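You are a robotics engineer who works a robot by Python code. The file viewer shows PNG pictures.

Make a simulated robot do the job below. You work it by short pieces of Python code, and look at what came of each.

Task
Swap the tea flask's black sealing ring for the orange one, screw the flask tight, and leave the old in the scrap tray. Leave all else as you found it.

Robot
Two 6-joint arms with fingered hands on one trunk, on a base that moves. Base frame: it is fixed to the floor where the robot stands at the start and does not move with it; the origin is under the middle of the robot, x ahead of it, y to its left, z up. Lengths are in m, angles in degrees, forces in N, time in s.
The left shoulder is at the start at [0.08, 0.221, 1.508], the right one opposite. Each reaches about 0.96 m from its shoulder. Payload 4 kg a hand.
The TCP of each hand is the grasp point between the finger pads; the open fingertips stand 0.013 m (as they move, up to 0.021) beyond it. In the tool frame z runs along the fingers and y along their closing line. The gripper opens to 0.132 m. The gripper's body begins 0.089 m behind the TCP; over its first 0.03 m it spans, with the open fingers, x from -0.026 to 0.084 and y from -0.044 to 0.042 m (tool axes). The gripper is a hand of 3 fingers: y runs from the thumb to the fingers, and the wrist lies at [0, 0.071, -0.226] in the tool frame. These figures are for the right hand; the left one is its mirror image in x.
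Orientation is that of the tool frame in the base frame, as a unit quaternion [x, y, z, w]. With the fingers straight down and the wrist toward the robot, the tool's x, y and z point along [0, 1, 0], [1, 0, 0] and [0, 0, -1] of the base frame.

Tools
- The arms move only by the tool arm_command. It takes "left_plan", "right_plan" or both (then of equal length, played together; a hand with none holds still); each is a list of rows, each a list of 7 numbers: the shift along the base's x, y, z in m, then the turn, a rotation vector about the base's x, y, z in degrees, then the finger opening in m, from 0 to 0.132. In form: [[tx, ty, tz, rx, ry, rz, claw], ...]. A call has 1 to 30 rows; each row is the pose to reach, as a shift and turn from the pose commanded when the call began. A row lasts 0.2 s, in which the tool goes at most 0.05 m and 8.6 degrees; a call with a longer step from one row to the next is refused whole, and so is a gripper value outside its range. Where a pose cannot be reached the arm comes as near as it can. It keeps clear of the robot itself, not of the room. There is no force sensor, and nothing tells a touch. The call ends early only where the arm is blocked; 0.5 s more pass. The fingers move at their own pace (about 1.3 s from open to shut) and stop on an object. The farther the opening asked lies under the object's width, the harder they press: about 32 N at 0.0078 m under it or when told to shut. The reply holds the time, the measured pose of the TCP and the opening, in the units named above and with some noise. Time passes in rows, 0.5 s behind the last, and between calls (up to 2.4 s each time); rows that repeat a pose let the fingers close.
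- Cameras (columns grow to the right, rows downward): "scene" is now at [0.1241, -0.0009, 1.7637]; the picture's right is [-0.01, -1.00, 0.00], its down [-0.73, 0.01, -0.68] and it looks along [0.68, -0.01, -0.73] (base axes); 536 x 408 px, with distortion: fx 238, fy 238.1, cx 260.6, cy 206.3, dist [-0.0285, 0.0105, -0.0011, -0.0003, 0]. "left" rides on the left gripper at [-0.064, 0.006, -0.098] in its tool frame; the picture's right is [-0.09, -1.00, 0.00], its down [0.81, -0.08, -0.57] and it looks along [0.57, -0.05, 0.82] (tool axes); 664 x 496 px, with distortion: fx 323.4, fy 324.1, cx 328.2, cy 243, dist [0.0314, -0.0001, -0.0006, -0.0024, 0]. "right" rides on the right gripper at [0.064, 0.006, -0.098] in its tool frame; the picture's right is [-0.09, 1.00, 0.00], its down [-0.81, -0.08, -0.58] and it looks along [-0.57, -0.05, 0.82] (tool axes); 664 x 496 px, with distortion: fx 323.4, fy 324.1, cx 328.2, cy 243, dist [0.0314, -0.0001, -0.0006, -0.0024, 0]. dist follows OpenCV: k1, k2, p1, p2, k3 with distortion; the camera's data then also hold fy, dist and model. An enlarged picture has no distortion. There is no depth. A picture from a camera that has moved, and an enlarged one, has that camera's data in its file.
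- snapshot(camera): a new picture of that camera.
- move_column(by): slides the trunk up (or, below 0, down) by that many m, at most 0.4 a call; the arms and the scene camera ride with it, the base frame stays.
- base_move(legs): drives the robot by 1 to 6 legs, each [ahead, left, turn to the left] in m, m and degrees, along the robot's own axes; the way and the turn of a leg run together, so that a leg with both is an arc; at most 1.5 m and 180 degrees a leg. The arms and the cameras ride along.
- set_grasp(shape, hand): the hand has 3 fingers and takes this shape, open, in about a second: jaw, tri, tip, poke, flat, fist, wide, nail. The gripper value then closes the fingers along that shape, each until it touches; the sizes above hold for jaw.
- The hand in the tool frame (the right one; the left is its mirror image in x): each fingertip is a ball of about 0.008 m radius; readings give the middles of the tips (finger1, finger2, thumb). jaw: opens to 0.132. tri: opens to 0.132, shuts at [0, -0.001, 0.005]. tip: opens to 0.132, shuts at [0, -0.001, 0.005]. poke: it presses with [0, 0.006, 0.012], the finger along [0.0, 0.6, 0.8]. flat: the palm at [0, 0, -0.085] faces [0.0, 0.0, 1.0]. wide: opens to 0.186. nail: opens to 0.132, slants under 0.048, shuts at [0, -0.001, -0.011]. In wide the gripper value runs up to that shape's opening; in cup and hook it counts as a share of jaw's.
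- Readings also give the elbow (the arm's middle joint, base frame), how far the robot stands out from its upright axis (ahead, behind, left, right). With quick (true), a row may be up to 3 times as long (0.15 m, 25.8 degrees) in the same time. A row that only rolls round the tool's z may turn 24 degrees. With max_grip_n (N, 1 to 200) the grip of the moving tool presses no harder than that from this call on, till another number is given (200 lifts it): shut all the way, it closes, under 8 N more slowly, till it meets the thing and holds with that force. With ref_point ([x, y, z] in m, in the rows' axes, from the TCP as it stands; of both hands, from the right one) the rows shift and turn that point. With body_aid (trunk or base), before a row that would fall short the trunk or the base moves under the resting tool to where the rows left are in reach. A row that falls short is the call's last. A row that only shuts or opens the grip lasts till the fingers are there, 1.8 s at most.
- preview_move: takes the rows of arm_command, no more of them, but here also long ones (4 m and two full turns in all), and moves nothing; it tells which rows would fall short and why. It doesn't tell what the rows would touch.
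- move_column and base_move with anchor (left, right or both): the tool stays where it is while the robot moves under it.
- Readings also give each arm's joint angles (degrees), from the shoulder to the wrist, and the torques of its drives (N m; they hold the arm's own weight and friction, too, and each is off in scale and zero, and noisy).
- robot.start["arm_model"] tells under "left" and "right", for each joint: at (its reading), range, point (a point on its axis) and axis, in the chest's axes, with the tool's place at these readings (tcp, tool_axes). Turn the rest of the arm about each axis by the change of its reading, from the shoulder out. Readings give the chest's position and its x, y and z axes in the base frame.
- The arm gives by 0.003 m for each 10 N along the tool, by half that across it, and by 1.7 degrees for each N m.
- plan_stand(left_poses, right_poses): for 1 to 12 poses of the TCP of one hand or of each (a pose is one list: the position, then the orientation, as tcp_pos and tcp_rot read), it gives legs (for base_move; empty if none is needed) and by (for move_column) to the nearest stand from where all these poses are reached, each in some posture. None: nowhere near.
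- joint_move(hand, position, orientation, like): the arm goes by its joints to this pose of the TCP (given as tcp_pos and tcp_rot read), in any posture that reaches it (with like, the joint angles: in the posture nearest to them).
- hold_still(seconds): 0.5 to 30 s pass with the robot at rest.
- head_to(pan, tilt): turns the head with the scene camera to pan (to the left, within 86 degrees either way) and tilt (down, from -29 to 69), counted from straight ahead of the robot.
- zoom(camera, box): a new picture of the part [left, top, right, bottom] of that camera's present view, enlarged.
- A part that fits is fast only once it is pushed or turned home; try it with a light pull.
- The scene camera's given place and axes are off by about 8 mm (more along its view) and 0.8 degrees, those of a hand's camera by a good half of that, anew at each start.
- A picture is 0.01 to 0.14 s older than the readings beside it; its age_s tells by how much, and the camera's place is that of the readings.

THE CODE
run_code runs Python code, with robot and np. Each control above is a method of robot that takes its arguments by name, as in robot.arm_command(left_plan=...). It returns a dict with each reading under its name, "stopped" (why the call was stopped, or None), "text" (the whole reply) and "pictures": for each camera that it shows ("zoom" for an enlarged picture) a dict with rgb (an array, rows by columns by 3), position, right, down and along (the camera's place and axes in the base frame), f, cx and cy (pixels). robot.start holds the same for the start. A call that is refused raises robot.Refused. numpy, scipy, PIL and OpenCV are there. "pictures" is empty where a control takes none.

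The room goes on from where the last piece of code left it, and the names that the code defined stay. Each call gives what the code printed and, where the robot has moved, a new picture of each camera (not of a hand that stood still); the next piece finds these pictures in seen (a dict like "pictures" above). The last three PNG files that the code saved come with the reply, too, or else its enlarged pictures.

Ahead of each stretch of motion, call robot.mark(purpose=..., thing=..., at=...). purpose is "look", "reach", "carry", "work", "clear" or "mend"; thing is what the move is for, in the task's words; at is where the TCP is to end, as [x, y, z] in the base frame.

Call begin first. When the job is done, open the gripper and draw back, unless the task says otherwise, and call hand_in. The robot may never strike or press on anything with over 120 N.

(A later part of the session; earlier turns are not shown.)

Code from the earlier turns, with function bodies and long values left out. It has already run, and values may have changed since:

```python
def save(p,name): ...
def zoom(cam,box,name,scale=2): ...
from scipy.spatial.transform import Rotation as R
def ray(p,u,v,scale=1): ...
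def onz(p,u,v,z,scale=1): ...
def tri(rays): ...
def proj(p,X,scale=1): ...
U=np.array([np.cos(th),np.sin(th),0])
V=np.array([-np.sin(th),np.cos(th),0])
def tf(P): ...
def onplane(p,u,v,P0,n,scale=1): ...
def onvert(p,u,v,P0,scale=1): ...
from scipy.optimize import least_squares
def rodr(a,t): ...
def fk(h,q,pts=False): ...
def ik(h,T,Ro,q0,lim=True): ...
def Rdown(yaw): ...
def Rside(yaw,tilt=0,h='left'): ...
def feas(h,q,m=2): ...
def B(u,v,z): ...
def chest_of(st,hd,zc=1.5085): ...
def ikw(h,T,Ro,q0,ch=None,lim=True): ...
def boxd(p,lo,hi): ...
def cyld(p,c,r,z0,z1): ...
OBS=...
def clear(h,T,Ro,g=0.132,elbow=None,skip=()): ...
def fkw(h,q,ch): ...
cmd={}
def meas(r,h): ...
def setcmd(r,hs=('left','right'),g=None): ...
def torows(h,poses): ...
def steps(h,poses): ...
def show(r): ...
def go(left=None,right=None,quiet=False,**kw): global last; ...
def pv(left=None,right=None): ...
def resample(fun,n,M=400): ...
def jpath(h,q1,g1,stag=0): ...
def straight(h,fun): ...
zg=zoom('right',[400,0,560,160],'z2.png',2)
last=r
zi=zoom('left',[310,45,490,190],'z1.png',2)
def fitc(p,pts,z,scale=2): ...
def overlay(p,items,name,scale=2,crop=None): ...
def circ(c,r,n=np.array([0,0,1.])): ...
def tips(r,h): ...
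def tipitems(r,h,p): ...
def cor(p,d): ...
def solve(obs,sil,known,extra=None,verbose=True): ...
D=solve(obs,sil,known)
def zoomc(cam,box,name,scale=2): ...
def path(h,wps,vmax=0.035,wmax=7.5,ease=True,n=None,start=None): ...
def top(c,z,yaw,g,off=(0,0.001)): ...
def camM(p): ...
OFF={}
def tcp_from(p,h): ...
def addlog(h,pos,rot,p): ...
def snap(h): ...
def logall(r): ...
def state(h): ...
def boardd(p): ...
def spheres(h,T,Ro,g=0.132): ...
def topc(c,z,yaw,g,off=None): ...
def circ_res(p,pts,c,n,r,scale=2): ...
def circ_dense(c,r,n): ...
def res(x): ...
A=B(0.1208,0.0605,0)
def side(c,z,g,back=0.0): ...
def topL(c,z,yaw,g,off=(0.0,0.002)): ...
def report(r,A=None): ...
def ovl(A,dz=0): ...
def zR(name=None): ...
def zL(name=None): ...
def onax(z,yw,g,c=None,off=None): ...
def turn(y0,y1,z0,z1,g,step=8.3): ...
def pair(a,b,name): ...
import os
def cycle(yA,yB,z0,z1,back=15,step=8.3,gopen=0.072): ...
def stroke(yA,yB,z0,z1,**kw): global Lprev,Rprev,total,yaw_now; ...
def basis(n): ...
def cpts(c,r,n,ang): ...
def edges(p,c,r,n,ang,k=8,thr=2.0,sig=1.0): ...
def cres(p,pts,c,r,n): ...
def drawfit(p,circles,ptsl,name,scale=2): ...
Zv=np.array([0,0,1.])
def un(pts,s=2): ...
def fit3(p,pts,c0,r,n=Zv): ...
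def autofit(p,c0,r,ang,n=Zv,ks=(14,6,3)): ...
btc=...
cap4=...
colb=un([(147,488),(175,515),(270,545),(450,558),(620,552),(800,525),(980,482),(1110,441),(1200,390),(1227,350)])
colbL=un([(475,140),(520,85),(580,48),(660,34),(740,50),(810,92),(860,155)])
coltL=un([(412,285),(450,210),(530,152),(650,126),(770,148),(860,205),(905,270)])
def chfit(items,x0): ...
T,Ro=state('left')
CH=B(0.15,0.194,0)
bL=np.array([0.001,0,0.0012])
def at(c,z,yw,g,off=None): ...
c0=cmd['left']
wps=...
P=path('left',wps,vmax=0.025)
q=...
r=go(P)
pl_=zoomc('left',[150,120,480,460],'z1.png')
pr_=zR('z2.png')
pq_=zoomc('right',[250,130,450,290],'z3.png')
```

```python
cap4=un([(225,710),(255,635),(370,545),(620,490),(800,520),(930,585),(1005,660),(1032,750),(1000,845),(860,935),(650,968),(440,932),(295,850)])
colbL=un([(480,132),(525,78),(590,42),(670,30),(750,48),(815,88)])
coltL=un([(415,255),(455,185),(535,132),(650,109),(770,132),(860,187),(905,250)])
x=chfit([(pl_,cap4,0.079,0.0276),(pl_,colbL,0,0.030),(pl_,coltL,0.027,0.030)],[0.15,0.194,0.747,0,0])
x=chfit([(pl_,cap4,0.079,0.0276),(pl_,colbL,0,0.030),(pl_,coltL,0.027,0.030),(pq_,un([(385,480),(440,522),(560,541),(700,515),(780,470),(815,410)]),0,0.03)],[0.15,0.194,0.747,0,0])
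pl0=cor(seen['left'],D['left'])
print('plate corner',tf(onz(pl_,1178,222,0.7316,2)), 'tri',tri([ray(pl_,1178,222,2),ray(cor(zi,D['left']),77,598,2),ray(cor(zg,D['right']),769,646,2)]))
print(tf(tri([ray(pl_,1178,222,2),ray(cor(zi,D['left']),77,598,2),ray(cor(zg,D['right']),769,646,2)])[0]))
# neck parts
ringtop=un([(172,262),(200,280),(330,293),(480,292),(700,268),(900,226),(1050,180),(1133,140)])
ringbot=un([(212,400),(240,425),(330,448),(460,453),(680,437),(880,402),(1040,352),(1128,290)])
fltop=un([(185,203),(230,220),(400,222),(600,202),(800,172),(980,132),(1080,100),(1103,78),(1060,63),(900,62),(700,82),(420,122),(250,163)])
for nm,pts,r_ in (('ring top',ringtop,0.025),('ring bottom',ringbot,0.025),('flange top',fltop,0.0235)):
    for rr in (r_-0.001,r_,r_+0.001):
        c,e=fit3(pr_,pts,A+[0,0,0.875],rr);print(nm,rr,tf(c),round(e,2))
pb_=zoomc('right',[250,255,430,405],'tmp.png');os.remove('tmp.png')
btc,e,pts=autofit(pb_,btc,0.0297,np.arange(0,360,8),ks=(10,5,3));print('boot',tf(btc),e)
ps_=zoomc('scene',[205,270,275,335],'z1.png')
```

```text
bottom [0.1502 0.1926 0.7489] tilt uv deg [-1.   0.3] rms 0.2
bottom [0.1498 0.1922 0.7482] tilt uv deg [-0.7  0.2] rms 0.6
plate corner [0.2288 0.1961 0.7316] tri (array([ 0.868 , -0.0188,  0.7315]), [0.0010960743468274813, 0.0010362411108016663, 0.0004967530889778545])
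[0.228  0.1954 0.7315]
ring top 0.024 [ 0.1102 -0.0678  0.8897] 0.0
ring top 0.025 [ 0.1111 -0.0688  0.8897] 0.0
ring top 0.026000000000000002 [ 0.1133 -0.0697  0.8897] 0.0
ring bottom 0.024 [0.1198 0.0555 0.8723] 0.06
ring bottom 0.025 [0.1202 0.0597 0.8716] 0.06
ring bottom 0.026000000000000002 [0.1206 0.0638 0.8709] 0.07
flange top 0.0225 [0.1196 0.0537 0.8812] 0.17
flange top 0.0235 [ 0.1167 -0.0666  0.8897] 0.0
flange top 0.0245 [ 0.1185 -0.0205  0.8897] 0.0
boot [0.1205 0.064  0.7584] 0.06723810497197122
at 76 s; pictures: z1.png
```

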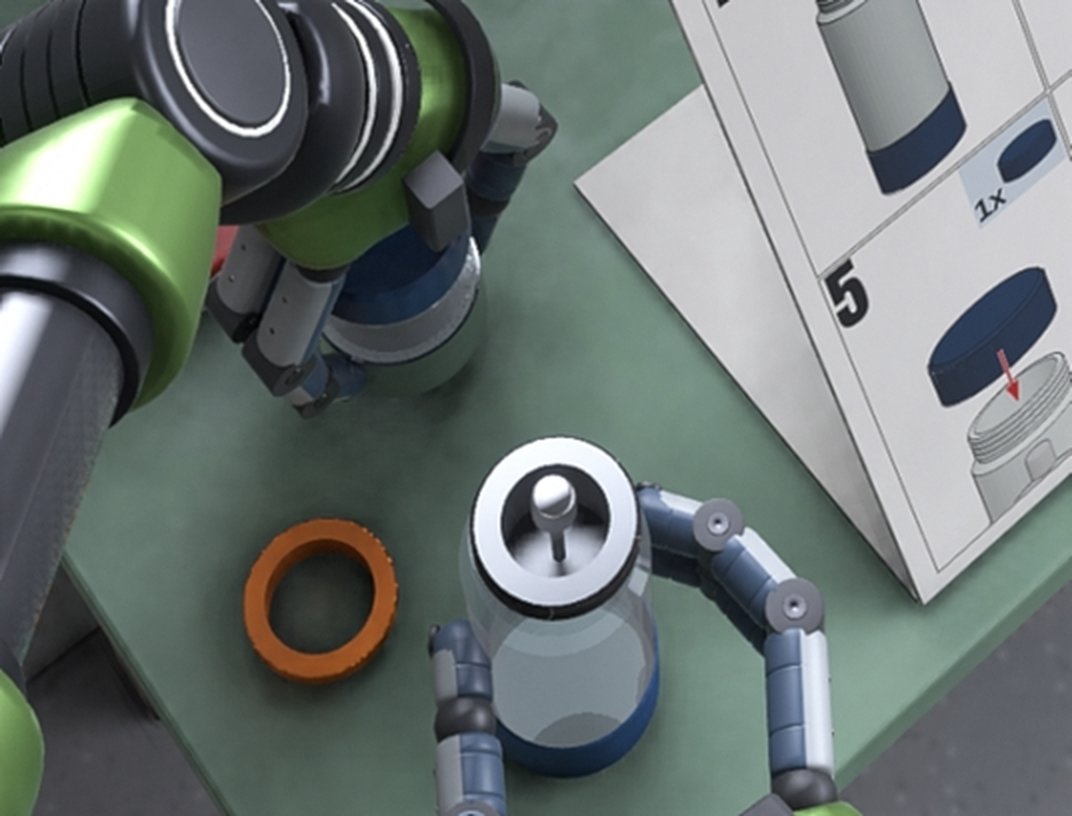

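```python
c0=cmd['left'];pdn=c0[0]-[0,0,0.0195]
P=[(c0[0]-[0,0,0.009],c0[1],0.035),(c0[0]-[0,0,0.016],c0[1],0.035),(pdn,c0[1],0.035),(pdn,c0[1],0.035),(pdn,c0[1],0.076)]
r=go(P);logall(r);report(r)
cmd_ch=list(cmd['left']);T_ch,R_ch=state('left')
pl_=zoomc('left',[150,120,480,460],'z1.png')
```

```text
left uvz [0.1508 0.1944 0.7455] err mm [-0.4  1.4  0.2] deg [0.   0.   0.41] w 0.0753 q [ -7.  16.   0.  48.  42. -40. 110.] tq [-0.62 12.93 -2.03  8.04  0.31  0.16  0.05]
right uvz [0.1199 0.0578 0.8182] err mm [ 0.9 -0.4 -3.1] deg [ 0.08  0.03 -0.14] w 0.0512 q [-28.   1.   0.  35. 130. -62. -61.] tq [-0.57  4.82 -1.28  4.13 -0.03 -0.84 -0.04]
t 77.6 chest [0.3137, -0.2577, 1.5086] stopped None
left state [0.1511 0.1955 0.7463] [0.4 2.2 1. ] [ 0.07 -0.1   0.45] tips [[-0.0123, 0.0464, 0.0054], [0.0124, 0.0473, 0.0046], [0.0, -0.0467, 0.0045]]
right state [0.1202 0.0585 0.8189] [ 1.6  0.1 -2.4] [ 0.14  0.08 -0.03] tips [[0.0117, 0.0328, 0.0049], [-0.0115, 0.0334, 0.0037], [0.001, -0.0344, 0.0039]]
at 78 s; pictures: scene, left, z1.png
```

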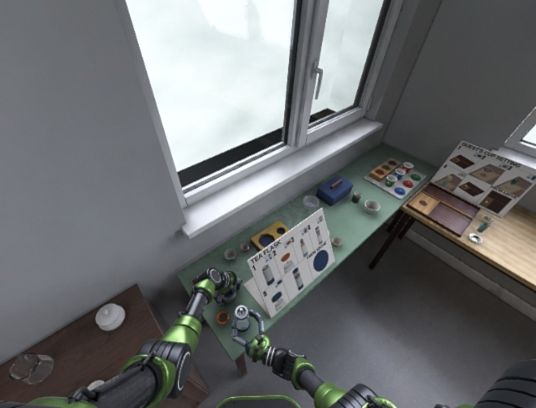

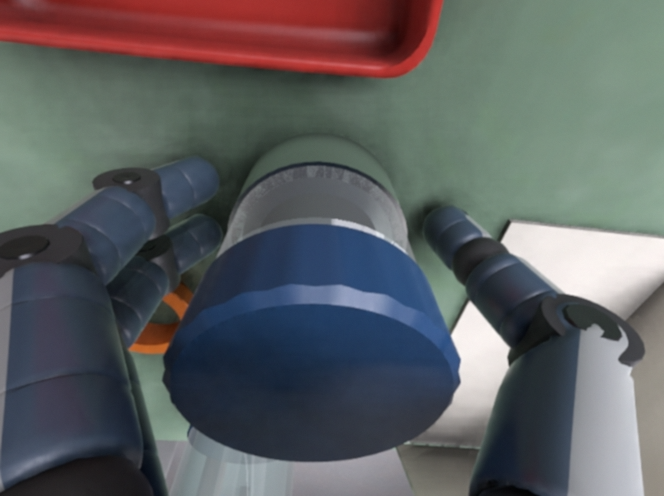

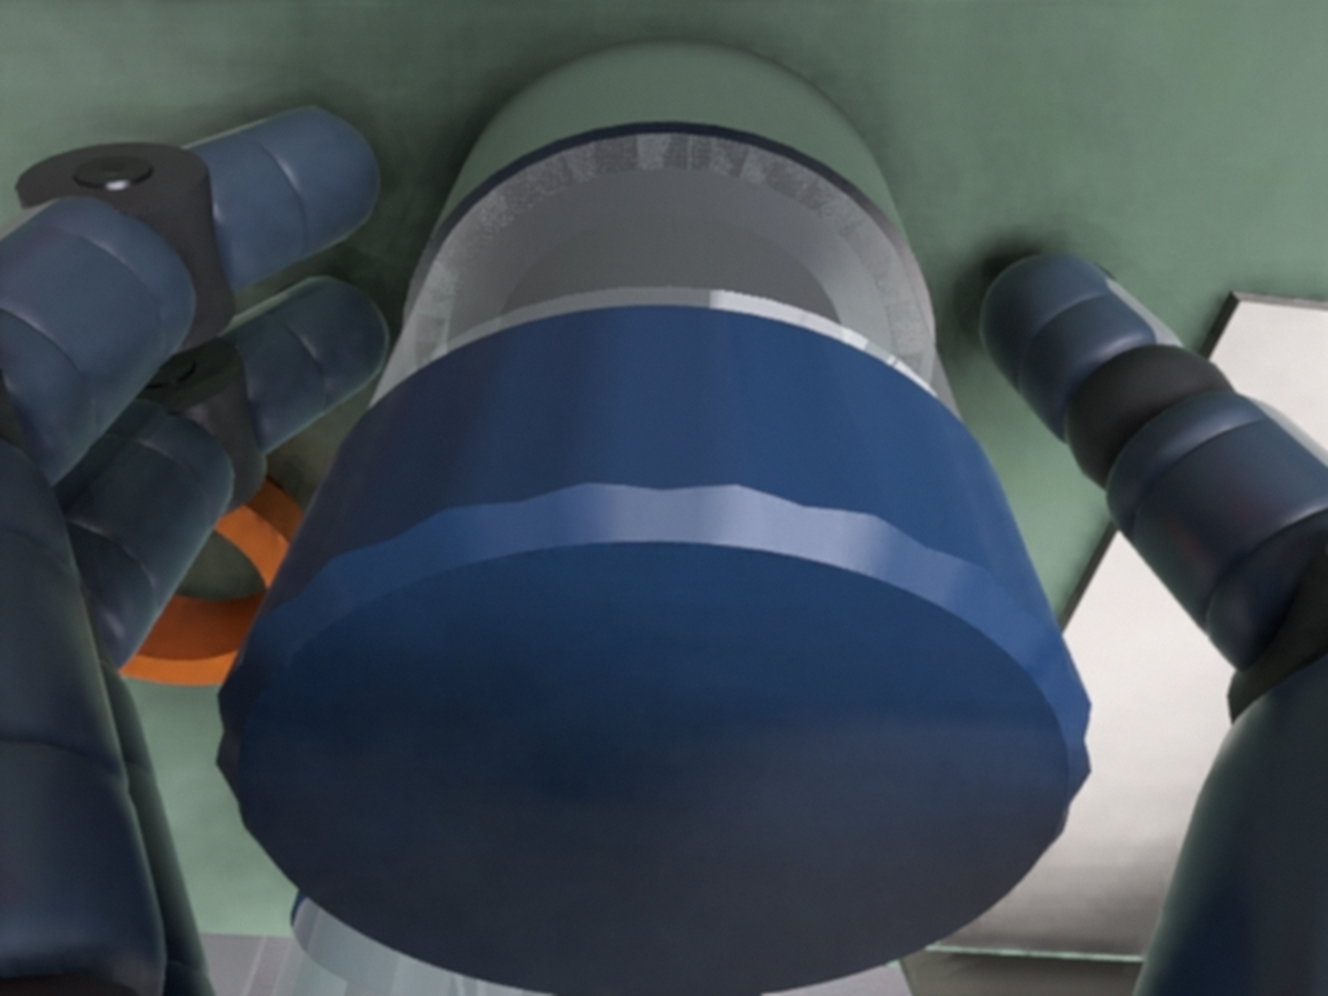

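```python
cap4=un([(240,760),(275,680),(390,595),(650,541),(830,570),(960,635),(1040,710),(1068,780),(1030,880),(880,972),(450,972),(300,880)])
coltL=un([(425,260),(470,195),(550,143),(665,121),(785,146),(870,200),(918,275)])
colbL=un([(485,140),(530,85),(600,49),(675,39),(755,56),(820,98),(862,150)])
x=chfit([(pl_,cap4,0.079,0.0276),(pl_,colbL,0,0.030),(pl_,coltL,0.027,0.030)],[0.15,0.194,0.73,0,0])
CHm=B(x[0],x[1],x[2]);print('in tool',R_ch.T@(CHm-T_ch))
c0=cmd['left']
A=B(0.1203,0.061,0)
wps=[(c0[0]+[0,0,0.05],c0[1],0.076),(c0[0]+[0,0,0.095],c0[1],0.076),at(B(0.112,0.16,0),0.905,180,0.076),at(B(0.112,0.10,0),0.937,180,0.076),at(A,0.937,180,0.076)]
P=path('left',wps,vmax=0.033)
for p in P: print(tf(p[0]),clear('left',*p,skip=('table','tray')))
r=robot.preview_move(left_plan=torows('left',P));print(r['text'])
assert 'every row is in reach' in r['text'] and min(clear('left',*p,skip=('table','tray'))[0] for p in P)>0.015
robot.mark(purpose='reach',thing='strainer of the tea flask',at=list(map(float,A+[0,0,0.899])))
r=go(P)
r=robot.set_grasp(shape='tri',hand='left');last=r;cmd['left'][2]=0.132;logall(r);report(r);print(r['left_gripper_width'])
pl_=zoomc('left',[210,50,430,220],'z1.png')
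```

```text
bottom [0.1502 0.1939 0.7304] tilt uv deg [ 0.  -0.2] rms 0.38
in tool [0.0016 0.0009 0.0159]
[0.152  0.1935 0.7653] (np.float64(0.059), 'board', 8)
[0.152  0.1935 0.7871] (np.float64(0.051), 'board', 8)
[0.152  0.1935 0.8125] (np.float64(0.042), 'board', 8)
[0.152  0.1935 0.8405] (np.float64(0.034), 'board', 8)
[0.1421 0.1856 0.8673] (np.float64(0.037), 'board', 8)
[0.1227 0.1687 0.892 ] (np.float64(0.041), 'board', 5)
[0.1108 0.152  0.9116] (np.float64(0.038), 'board', 5)
[0.1106 0.1264 0.9285] (np.float64(0.039), 'board', 5)
[0.1137 0.1013 0.9358] (np.float64(0.048), 'body', 2)
[0.1172 0.0805 0.9358] (np.float64(0.044), 'body', 2)
[0.1223 0.0605 0.9358] (np.float64(0.043), 'body', 1)
every row is in reach
left fingertips at the last pose, as now bent (base frame): [[0.675, -0.043, 0.931], [0.661, -0.063, 0.931], [0.747, -0.102, 0.932]]
left uvz [0.1241 0.0616 0.9354] err mm [ 2.1 -0.  -0.4] deg [ 0.21 -0.14  0.41] w 0.0755 q [-21.  -8.   0. 110.  20. -66. 149.] tq [-1.16  6.24 -2.38  9.24  0.32  0.53  0.09]
right uvz [0.12   0.0577 0.8182] err mm [ 0.9 -0.5 -3.1] deg [ 0.08  0.03 -0.14] w 0.0512 q [-28.   1.   0.  35. 130. -62. -61.] tq [-0.53  5.12 -1.5   4.43  0.07 -0.87 -0.06]
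t 80.3 chest [0.3123, -0.2595, 1.5089] stopped None
left state [0.123  0.06   0.9363] [ 0.4 -0.8  0.5] [0.09 0.02 0.45] tips [[-0.0115, 0.0729, 0.0044], [0.0124, 0.0738, 0.0044], [0.0, -0.0737, 0.0034]]
right state [0.12   0.0587 0.8189] [ 1.4  0.3 -2.4] [ 0.17  0.12 -0.04] tips [[0.0117, 0.0328, 0.0049], [-0.0115, 0.0334, 0.0037], [0.001, -0.0344, 0.0039]]
0.1305
at 81 s; pictures: scene, left, z1.png
```

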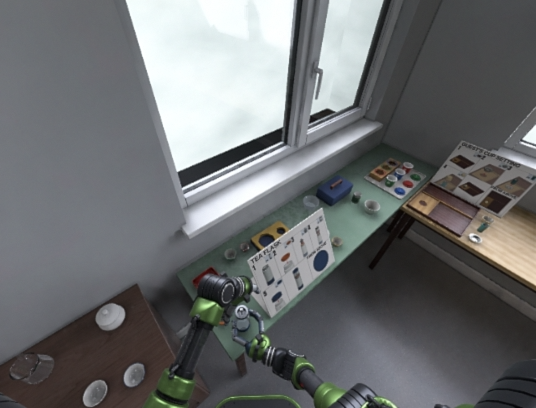

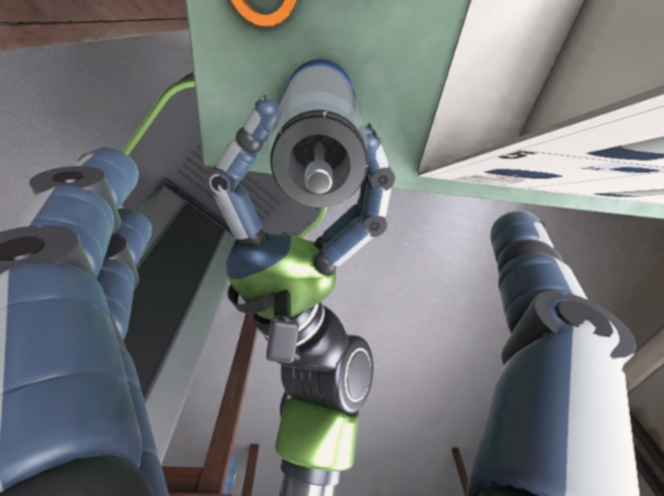

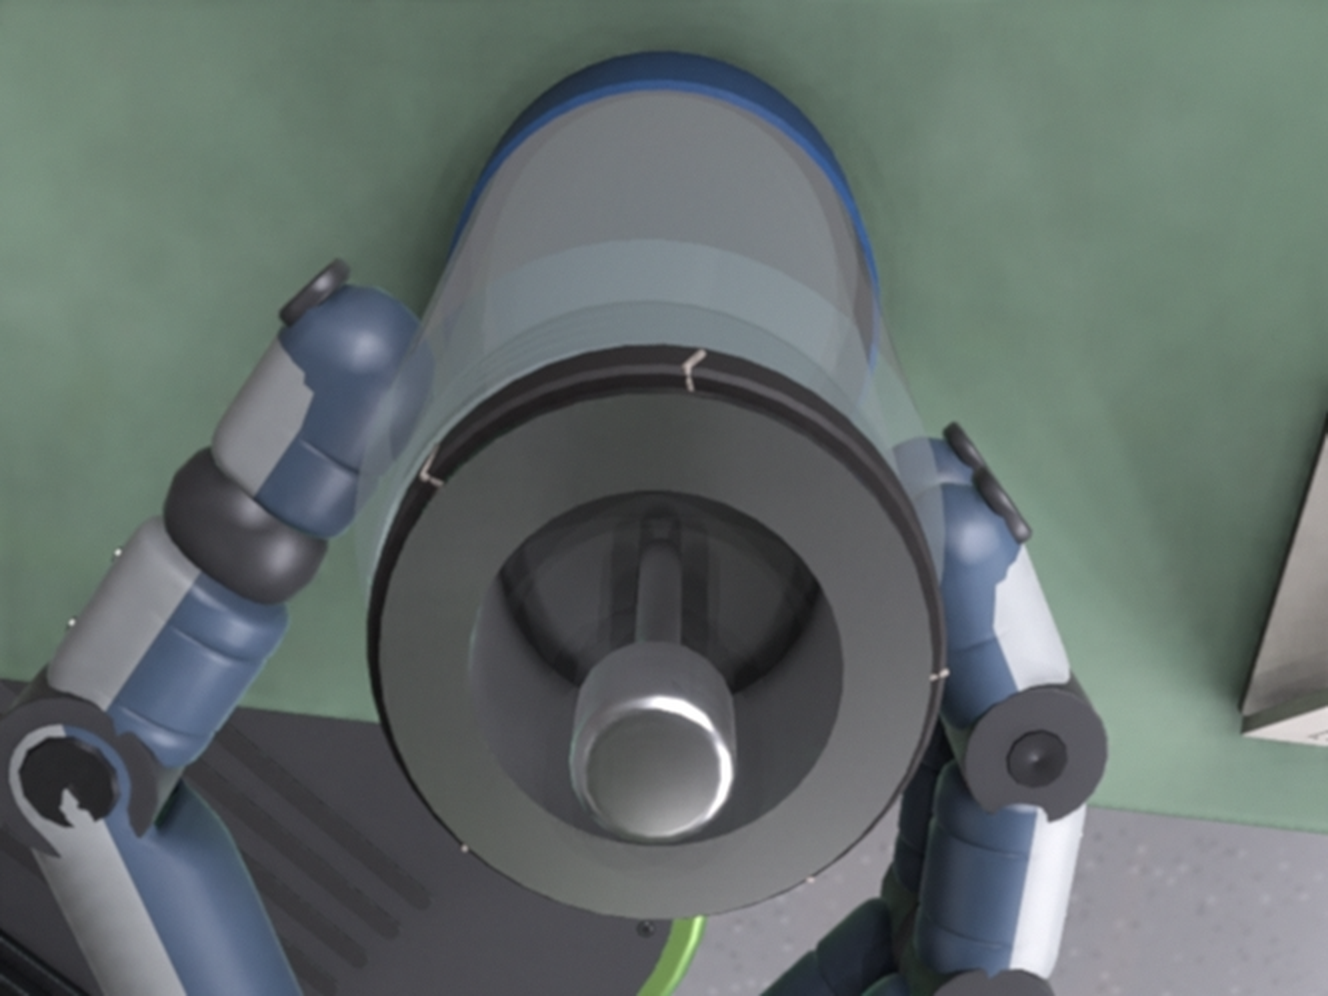

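```python
def cres(p,pts,c,r,n):
    a,b,n=basis(n);t=np.linspace(0,2*np.pi,720,endpoint=False);E=np.outer(np.cos(t),a)+np.outer(np.sin(t),b);Cc=np.array(c)+r*E;out=[]
    for u,v in pts:
        o,d=ray(p,u,v);w=Cc-o;w=w-np.outer(w@d,d);k=(w*w).sum(1).argmin()
        tg=np.cross(n,E[k]);tg=tg-d*(tg@d);L=np.linalg.norm(tg)
        if L<0.05: out.append(np.linalg.norm(w[k]));continue
        m=np.cross(d,tg/L);out.append(w[k]@m)
    return np.array(out)
pr_=zR('z1.png');pb_=zoomc('right',[250,255,430,405],'tmp.png');os.remove('tmp.png')
flL=un([(380,640),(400,545),(470,455),(560,408),(660,392),(770,413),(860,470),(920,570),(933,660),(905,780),(820,872),(660,919),(540,896),(440,815),(393,730)])
flin=un([(468,660),(495,570),(570,510),(660,491),(750,513),(820,580),(843,665),(815,765),(745,825),(550,810),(490,750)])
knob=un([(572,760),(580,800),(610,830),(655,841),(700,828),(728,795),(735,760)])
btL=un([(470,210),(510,150),(580,98),(660,80),(740,97),(810,150),(855,215)])
def res(x):
    b=B(x[0],x[1],x[2]);n=Zv+x[3]*U+x[4]*V;n/=np.linalg.norm(n)
    return np.r_[cres(pl_,flL,b,x[5],n),cres(pl_,flin,b,x[6],n),cres(pr_,fltop,b,x[5],n),cres(pr_,ringbot,b-n*x[7],x[8],n),cres(pr_,ringtop,b-n*x[9],x[8],n),cres(pl_,btL,b-n*x[10],0.0297,n),cres(pb_,bp,b-n*x[10],0.0297,n)]*1000
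btc,e,bp=autofit(pb_,btc,0.0297,np.arange(0,360,15),ks=(10,5,3))
s=least_squares(res,[0.120,0.060,0.881,0,0,0.0238,0.016,0.0095,0.025,0.0035,0.122],x_scale=0.001,loss='soft_l1',f_scale=0.3)
print(s.x,np.degrees(s.x[3:5]),np.sqrt((s.fun**2).mean()));NX=s.x
for z in (0.880,0.881,0.882):
    print('left only',[ (tf(c),round(r_,4),round(e,5)) for c,r_,e in [fitc(pl_,flL,z,1)]])
Nk=B(*NX[:3]);nN=Zv+NX[3]*U+NX[4]*V
for z in (0.897,0.899,0.901): print('knob',tf(onz(pl_,653,770,z,2)))
```

```text
[ 0.121   0.0607  0.8806  0.0069 -0.009   0.0233  0.0157  0.0089  0.0262  0.0026  0.1205] [ 0.3974 -0.5158] 0.4722073964681653
left only [(array([0.1212, 0.0604, 0.88  ]), np.float64(0.0233), np.float64(0.0003))]
left only [(array([0.1212, 0.0608, 0.881 ]), np.float64(0.0232), np.float64(0.0003))]
left only [(array([0.1212, 0.0612, 0.882 ]), np.float64(0.023), np.float64(0.0003))]
knob [0.1212 0.0596 0.897 ]
knob [0.1212 0.0605 0.899 ]
knob [0.1212 0.0614 0.901 ]
at 81 s; pictures: z1.png
```

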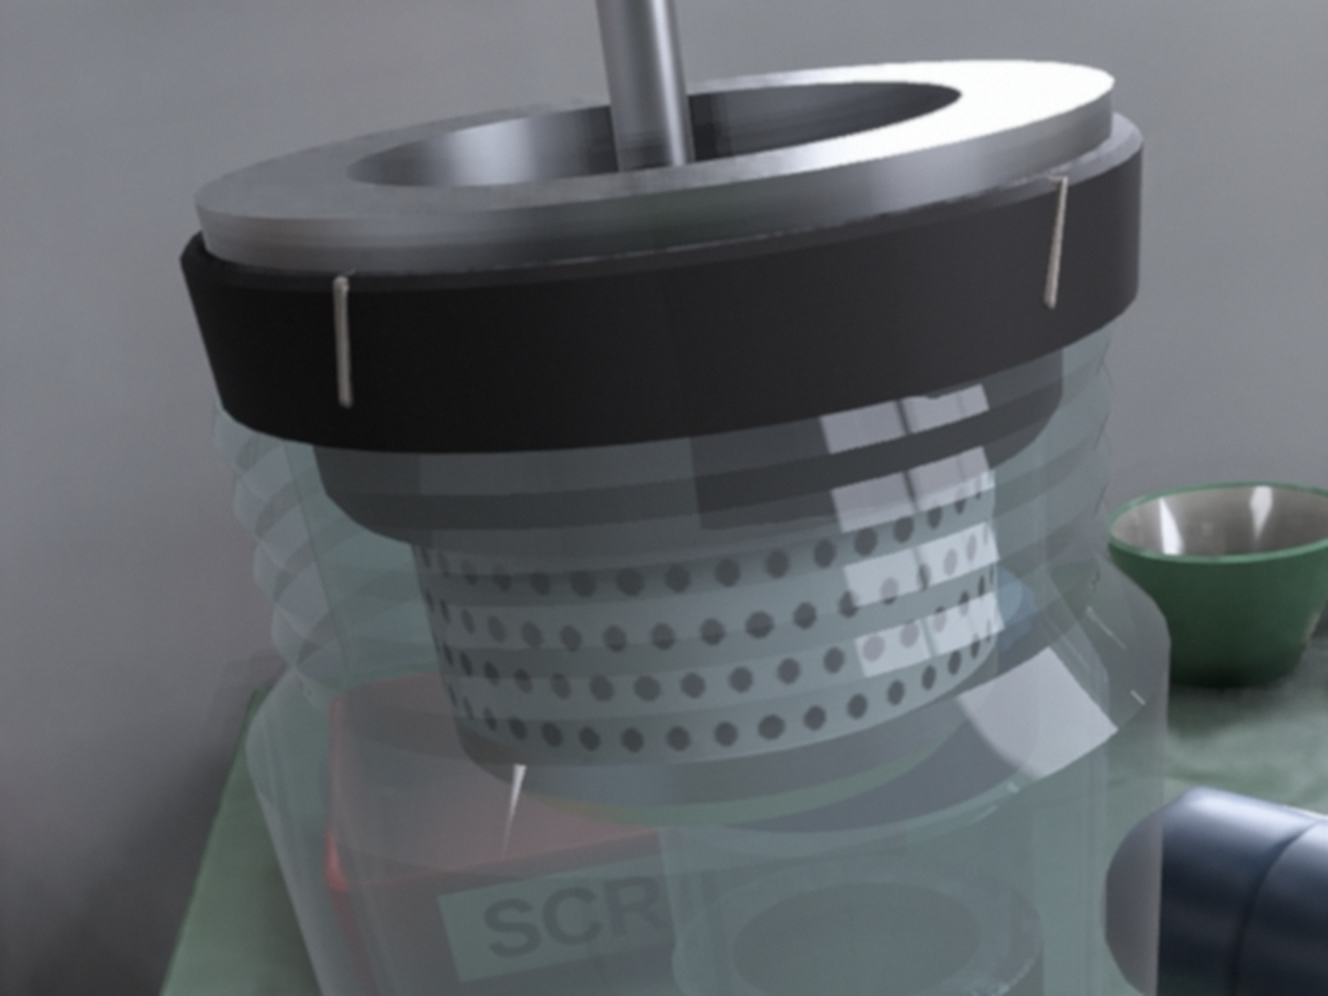

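```python
A=B(0.121,0.0606,0);bL=np.array([0.001,-0.0005,0.0005])
K0=np.array([0,0,0.])
c0=cmd['left']
P=[at(A,0.933,180,0.09,K0),at(A,0.927,180,0.06,K0),at(A,0.919,180,0.04,K0),at(A,0.911,180,0.028,K0),at(A,0.904,180,0.028,K0),at(A,0.9005,180,0.028,K0)]
r=go(P);logall(r);report(r)
p=cor(snap('left'),D['left']);T,Ro=state('left');print('axis in tool',Ro.T@(A+[0,0,0.899]-T))
pl_=zoomc('left',[220,110,420,280],'z1.png');overlay(pl_,tipitems(r,'left',pl_)+[(circ(A+[0,0,0.899],0.0055),(0,255,0)),(circ(A+[0,0,0.8806],0.0233),(0,255,0))],'z1.png')
```

```text
left uvz [0.1205 0.0611 0.8996] err mm [ 0.8  0.2 -0.4] deg [-0.04 -0.16  0.41] w 0.035 q [-20.  -9.   0. 104.  21. -61. 146.] tq [-0.59  5.27 -2.32  8.95  0.26  0.59  0.06]
right uvz [0.1199 0.0579 0.8181] err mm [ 0.9 -0.3 -3.2] deg [ 0.19  0.16 -0.17] w 0.0512 q [-28.   1.   0.  35. 130. -62. -61.] tq [-0.44  5.06 -1.52  4.91  0.16 -0.83 -0.13]
t 82.9 chest [0.3124, -0.2592, 1.5089] stopped None
left state [0.1206 0.0604 0.8999] [ 0.6 -0.4 -0.1] [-0.04 -0.05  0.43] tips [[-0.0121, 0.0256, 0.0051], [0.0122, 0.0251, 0.0056], [-0.0003, -0.0262, 0.0042]]
right state [0.1201 0.0586 0.8189] [ 1.5  0.2 -2.4] [ 0.17  0.13 -0.05] tips [[0.0117, 0.0328, 0.0049], [-0.0115, 0.0334, 0.0037], [0.001, -0.0344, 0.0039]]
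axis in tool [-0.0002 -0.0004  0.0009]
at 83 s; pictures: scene, left, z1.png
```

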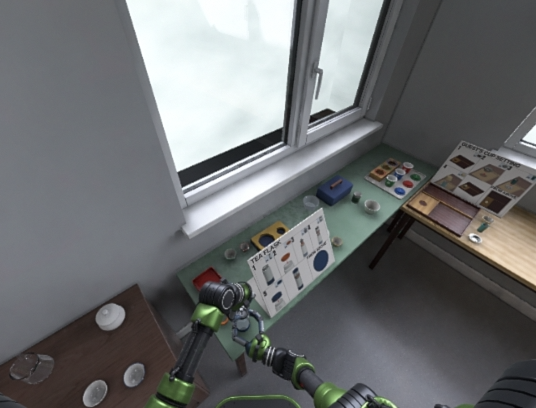

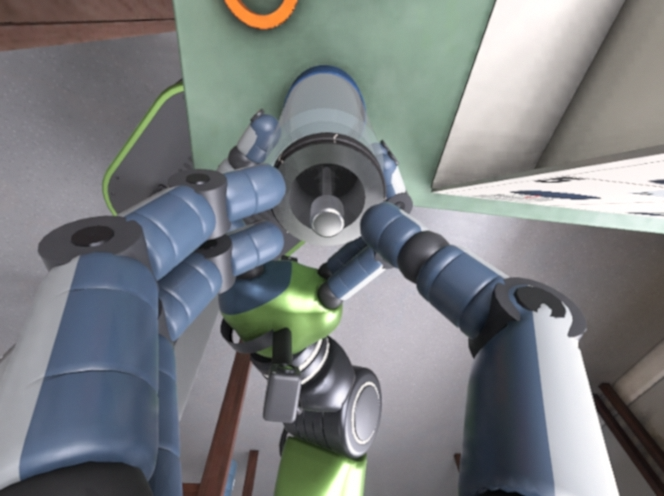

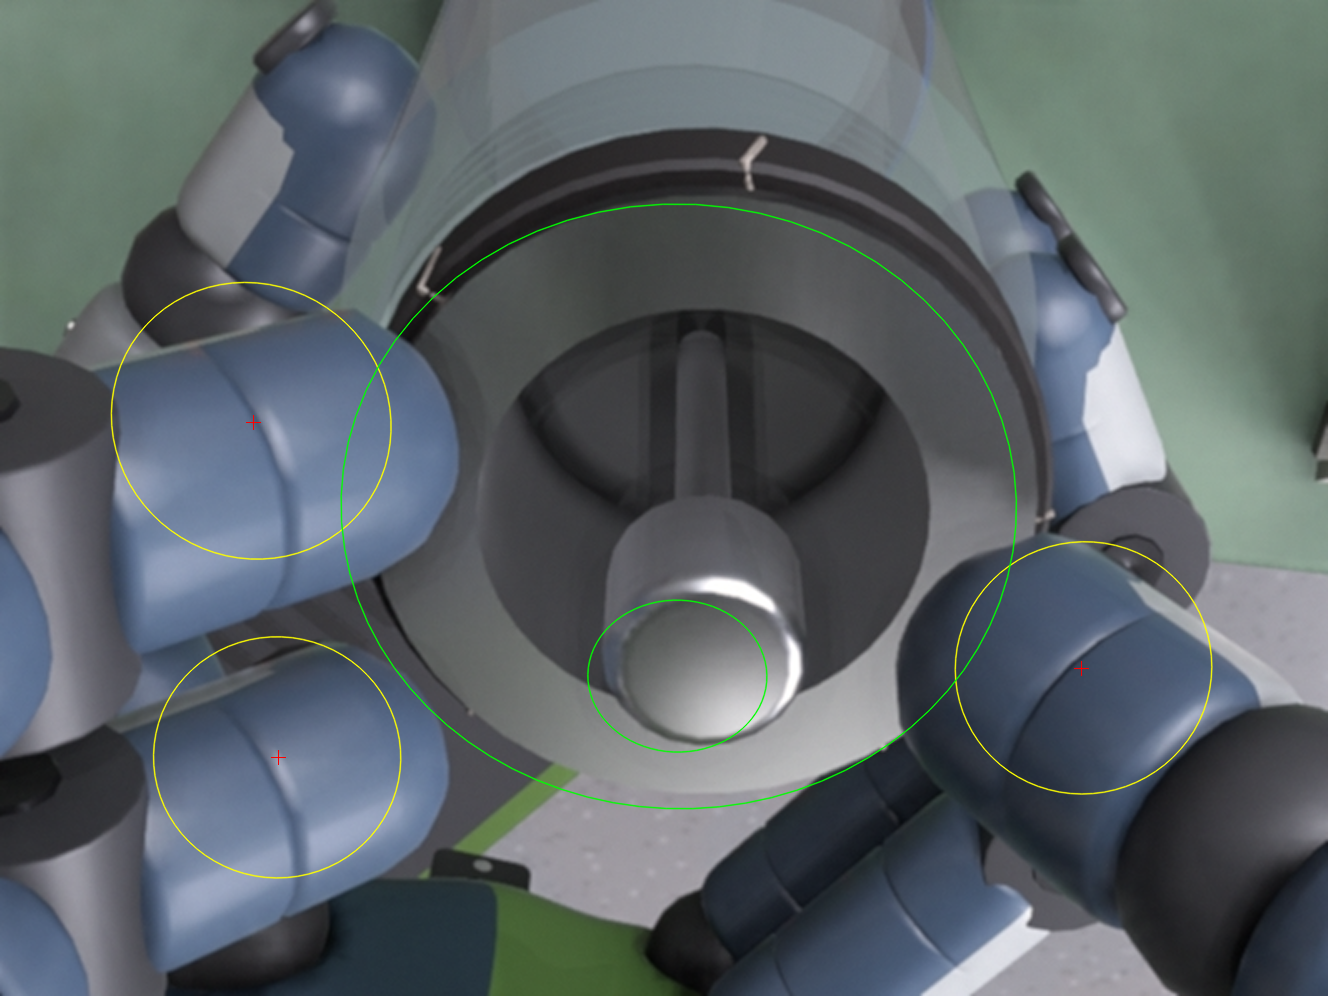

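```python
def intool(p,h,X,raw=None):
    """tool-frame place of X, by the pose of the (corrected) picture p"""
    Rm=np.c_[p['right'],p['down'],p['along']];d=D[h];R0_=Rm@R.from_rotvec(d[3:]).as_matrix().T;c=np.array(p['position'])-R0_@d[:3]
    Ro=R0_@OFF[h][1].T;T=c-Ro@OFF[h][0];return Ro.T@(X-T)
fl=un([(455,290),(540,230),(690,196),(850,228),(960,310),(1030,430),(1040,510),(880,748),(700,793),(560,765),(470,710),(390,590)])
c,e=fit3(pl_,fl,A+[0,0,0.8806],0.0233);print(tf(c),e,intool(pl_,'left',c))
c2,r_,e=fitc(pl_,fl,0.8806,1);print(tf(c2),r_,e,intool(pl_,'left',c2))
k=onz(pl_,704,665,0.899,2);print(tf(k),intool(pl_,'left',k))
print(tf(onz(pl_,604,650,0.897,2)),tf(onz(pl_,805,650,0.897,2)))
```

```text
[0.1227 0.0607 0.8786] 0.16360599053663263 [-0.0002 -0.0021  0.0213]
[0.1226 0.0617 0.8806] 0.02290428841315838 0.0002953312406382379 [-0.0013 -0.002   0.0193]
[0.1226 0.0617 0.899 ] [-0.0012 -0.0019  0.0009]
[0.1164 0.0609 0.897 ] [0.1288 0.0621 0.897 ]
at 83 s; pictures: none, as the robot has not moved
```

```python
c0=cmd['left'];p1=c0[0]+c0[1]@np.array([-0.0008,-0.005,0])
r=go([(p1,c0[1],0.024),(p1,c0[1],0.024),(p1,c0[1],0.0)],max_grip_n=6);logall(r);report(r)
pl_=zoomc('left',[220,110,420,280],'z1.png');pr_=zR('z2.png')
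```

```text
left uvz [0.1255 0.062  0.9   ] err mm [0.9 0.3 0. ] deg [-0.1  -0.06  0.41] w 0.0051 q [-20.  -8.   0. 104.  21. -61. 147.] tq [-0.28  6.6  -2.09  9.22  0.25  0.53  0.01]
right uvz [0.1199 0.0579 0.8181] err mm [ 0.9 -0.3 -3.2] deg [ 0.19  0.16 -0.17] w 0.0512 q [-28.   1.   0.  35. 130. -62. -61.] tq [-0.41  4.62 -1.37  5.17  0.13 -0.82 -0.14]
t 85.1 chest [0.3125, -0.2592, 1.5089] stopped None
left state [0.124  0.0608 0.9011] [-1.   0.1  1.1] [ 0.02 -0.    0.39] tips [[-0.011, 0.0072, 0.005], [0.0125, 0.0079, 0.0054], [0.0003, -0.0103, 0.0034]]
right state [0.1201 0.0586 0.8188] [ 1.5  0.2 -2.5] [ 0.18  0.14 -0.04] tips [[0.0117, 0.0328, 0.0049], [-0.0115, 0.0334, 0.0037], [0.001, -0.0344, 0.0039]]
at 85 s; pictures: scene, left, z1.png, z2.png
```

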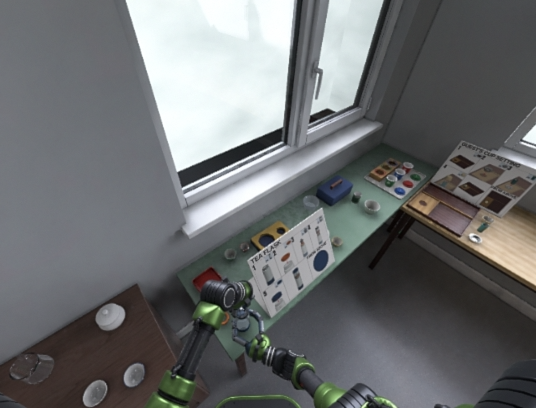

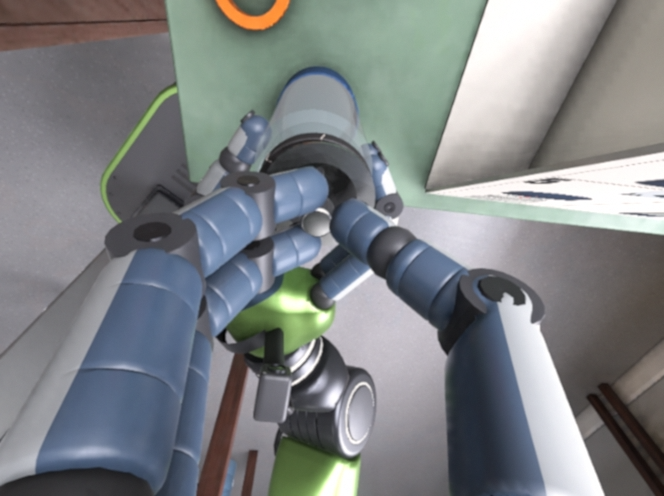

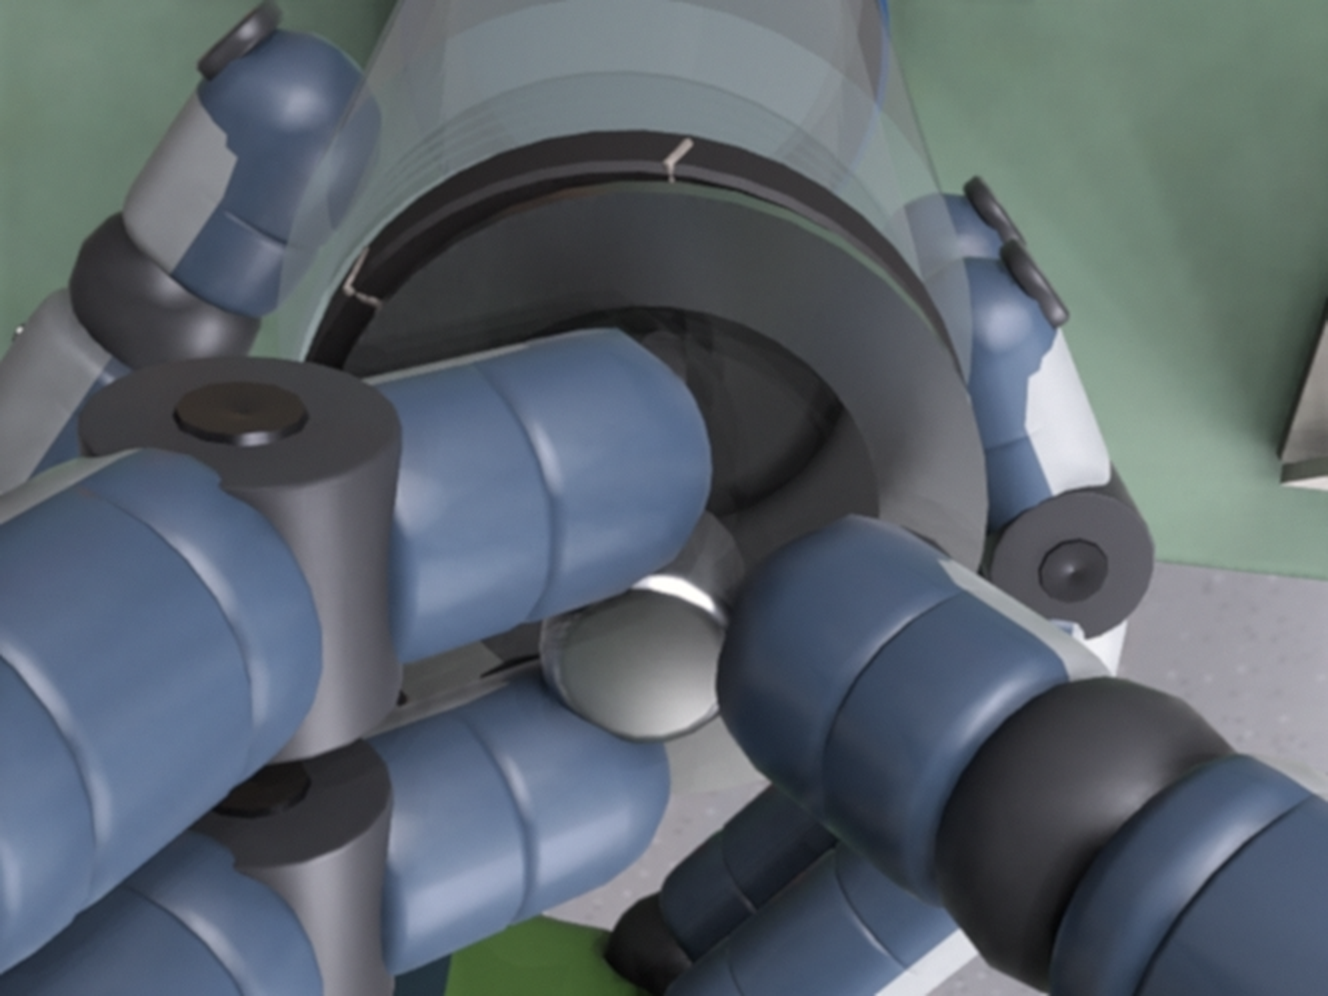

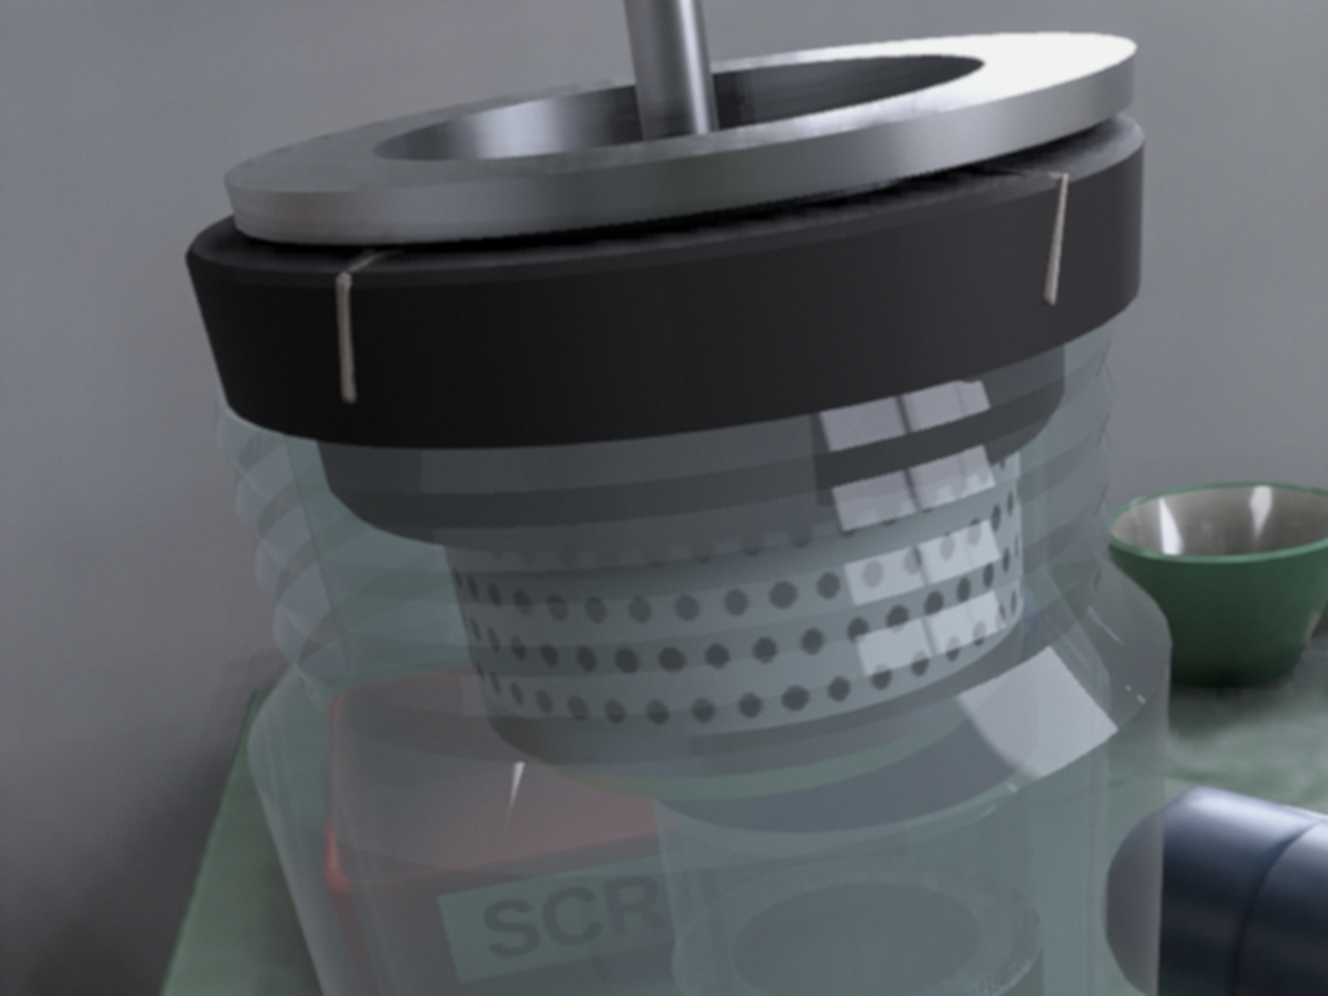

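```python
ST=B(0.054,0.199,0);KO=np.array([0,0.002,0])
c0=cmd['left'];cmd_knob=list(c0);sh=-0.001*U-0.0005*V
wps=[(c0[0]+sh+[0,0,0.012],c0[1],0.0),(c0[0]+sh+[0,0,0.044],c0[1],0.0),at(B(0.085,0.125,0),0.94,180,0.0,KO),at(B(0.058,0.19,0),0.86,180,0.0,KO),at(ST,0.815,180,0.0,KO),at(ST,0.793,180,0.0,KO)]
P=path('left',wps,vmax=0.025)
P=[(c0[0]+sh+[0,0,0.005],c0[1],0.0)]+P
for p in P: print(tf(p[0]),clear('left',*p,skip=('table','body')))
r=robot.preview_move(left_plan=torows('left',P));print(r['text'])
assert 'every row is in reach' in r['text']
robot.mark(purpose='carry',thing='strainer of the tea flask',at=list(map(float,at(ST,0.78,180,0,KO)[0])))
r=go(P);logall(r);report(r)
pl_=zoomc('left',[220,110,420,280],'z1.png');pr_=zR('z2.png');pq_=zoomc('right',[140,90,320,240],'z3.png')
```

```text
[0.1239 0.0608 0.905 ] (np.float64(0.073), 'board', 5)
[0.1239 0.0608 0.9152] (np.float64(0.077), 'board', 5)
[0.1239 0.0608 0.9353] (np.float64(0.084), 'board', 5)
[0.1237 0.0612 0.944 ] (np.float64(0.087), 'board', 5)
[0.1172 0.0719 0.9435] (np.float64(0.084), 'board', 5)
[0.104  0.094  0.9423] (np.float64(0.082), 'board', 5)
[0.0896 0.1184 0.9403] (np.float64(0.086), 'board', 5)
[0.08   0.1362 0.9352] (np.float64(0.092), 'board', 5)
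[0.0723 0.1538 0.9205] (np.float64(0.1), 'board', 5)
[0.0663 0.1699 0.8999] (np.float64(0.108), 'board', 7)
[0.0618 0.1823 0.878 ] (np.float64(0.115), 'board', 8)
[0.0588 0.1902 0.8586] (np.float64(0.095), 'tray', 1)
[0.0565 0.1953 0.8407] (np.float64(0.076), 'tray', 1)
[0.0551 0.1984 0.8233] (np.float64(0.06), 'tray', 1)
[0.0549 0.1989 0.8075] (np.float64(0.046), 'tray', 1)
[0.0549 0.1989 0.7925] (np.float64(0.034), 'tray', 1)
every row is in reach
left fingertips at the last pose, as now bent (base frame): [[0.723, 0.09, 0.787], [0.711, 0.07, 0.787], [0.732, 0.07, 0.789]]
left uvz [0.0551 0.1996 0.7921] err mm [ 0.5  0.5 -0.4] deg [-0.1  -0.06  0.41] w 0.0051 q [  4.   1.   0.  76.  38. -57. 111.] tq [-0.2   8.57 -1.85  8.21  0.53  0.32  0.08]
right uvz [0.1198 0.0581 0.818 ] err mm [ 0.9 -0.1 -3.3] deg [ 0.08  0.03 -0.14] w 0.0512 q [-28.   1.   0.  35. 130. -62. -61.] tq [-0.46  5.03 -1.54  4.74  0.14 -0.94 -0.18]
t 88.8 chest [0.3136, -0.2581, 1.5073] stopped None
left state [0.0554 0.199  0.7921] [ 0.5 -0.2 -0.4] [0.07 0.04 0.51] tips [[-0.011, 0.0072, 0.005], [0.0125, 0.0079, 0.0054], [0.0003, -0.0103, 0.0034]]
right state [0.12   0.0588 0.8188] [ 1.5  0.4 -2.5] [ 0.13  0.12 -0.04] tips [[0.0117, 0.0328, 0.0049], [-0.0115, 0.0334, 0.0037], [0.001, -0.0344, 0.0039]]
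at 89 s; pictures: scene, left, z1.png, z2.png, z3.png
```

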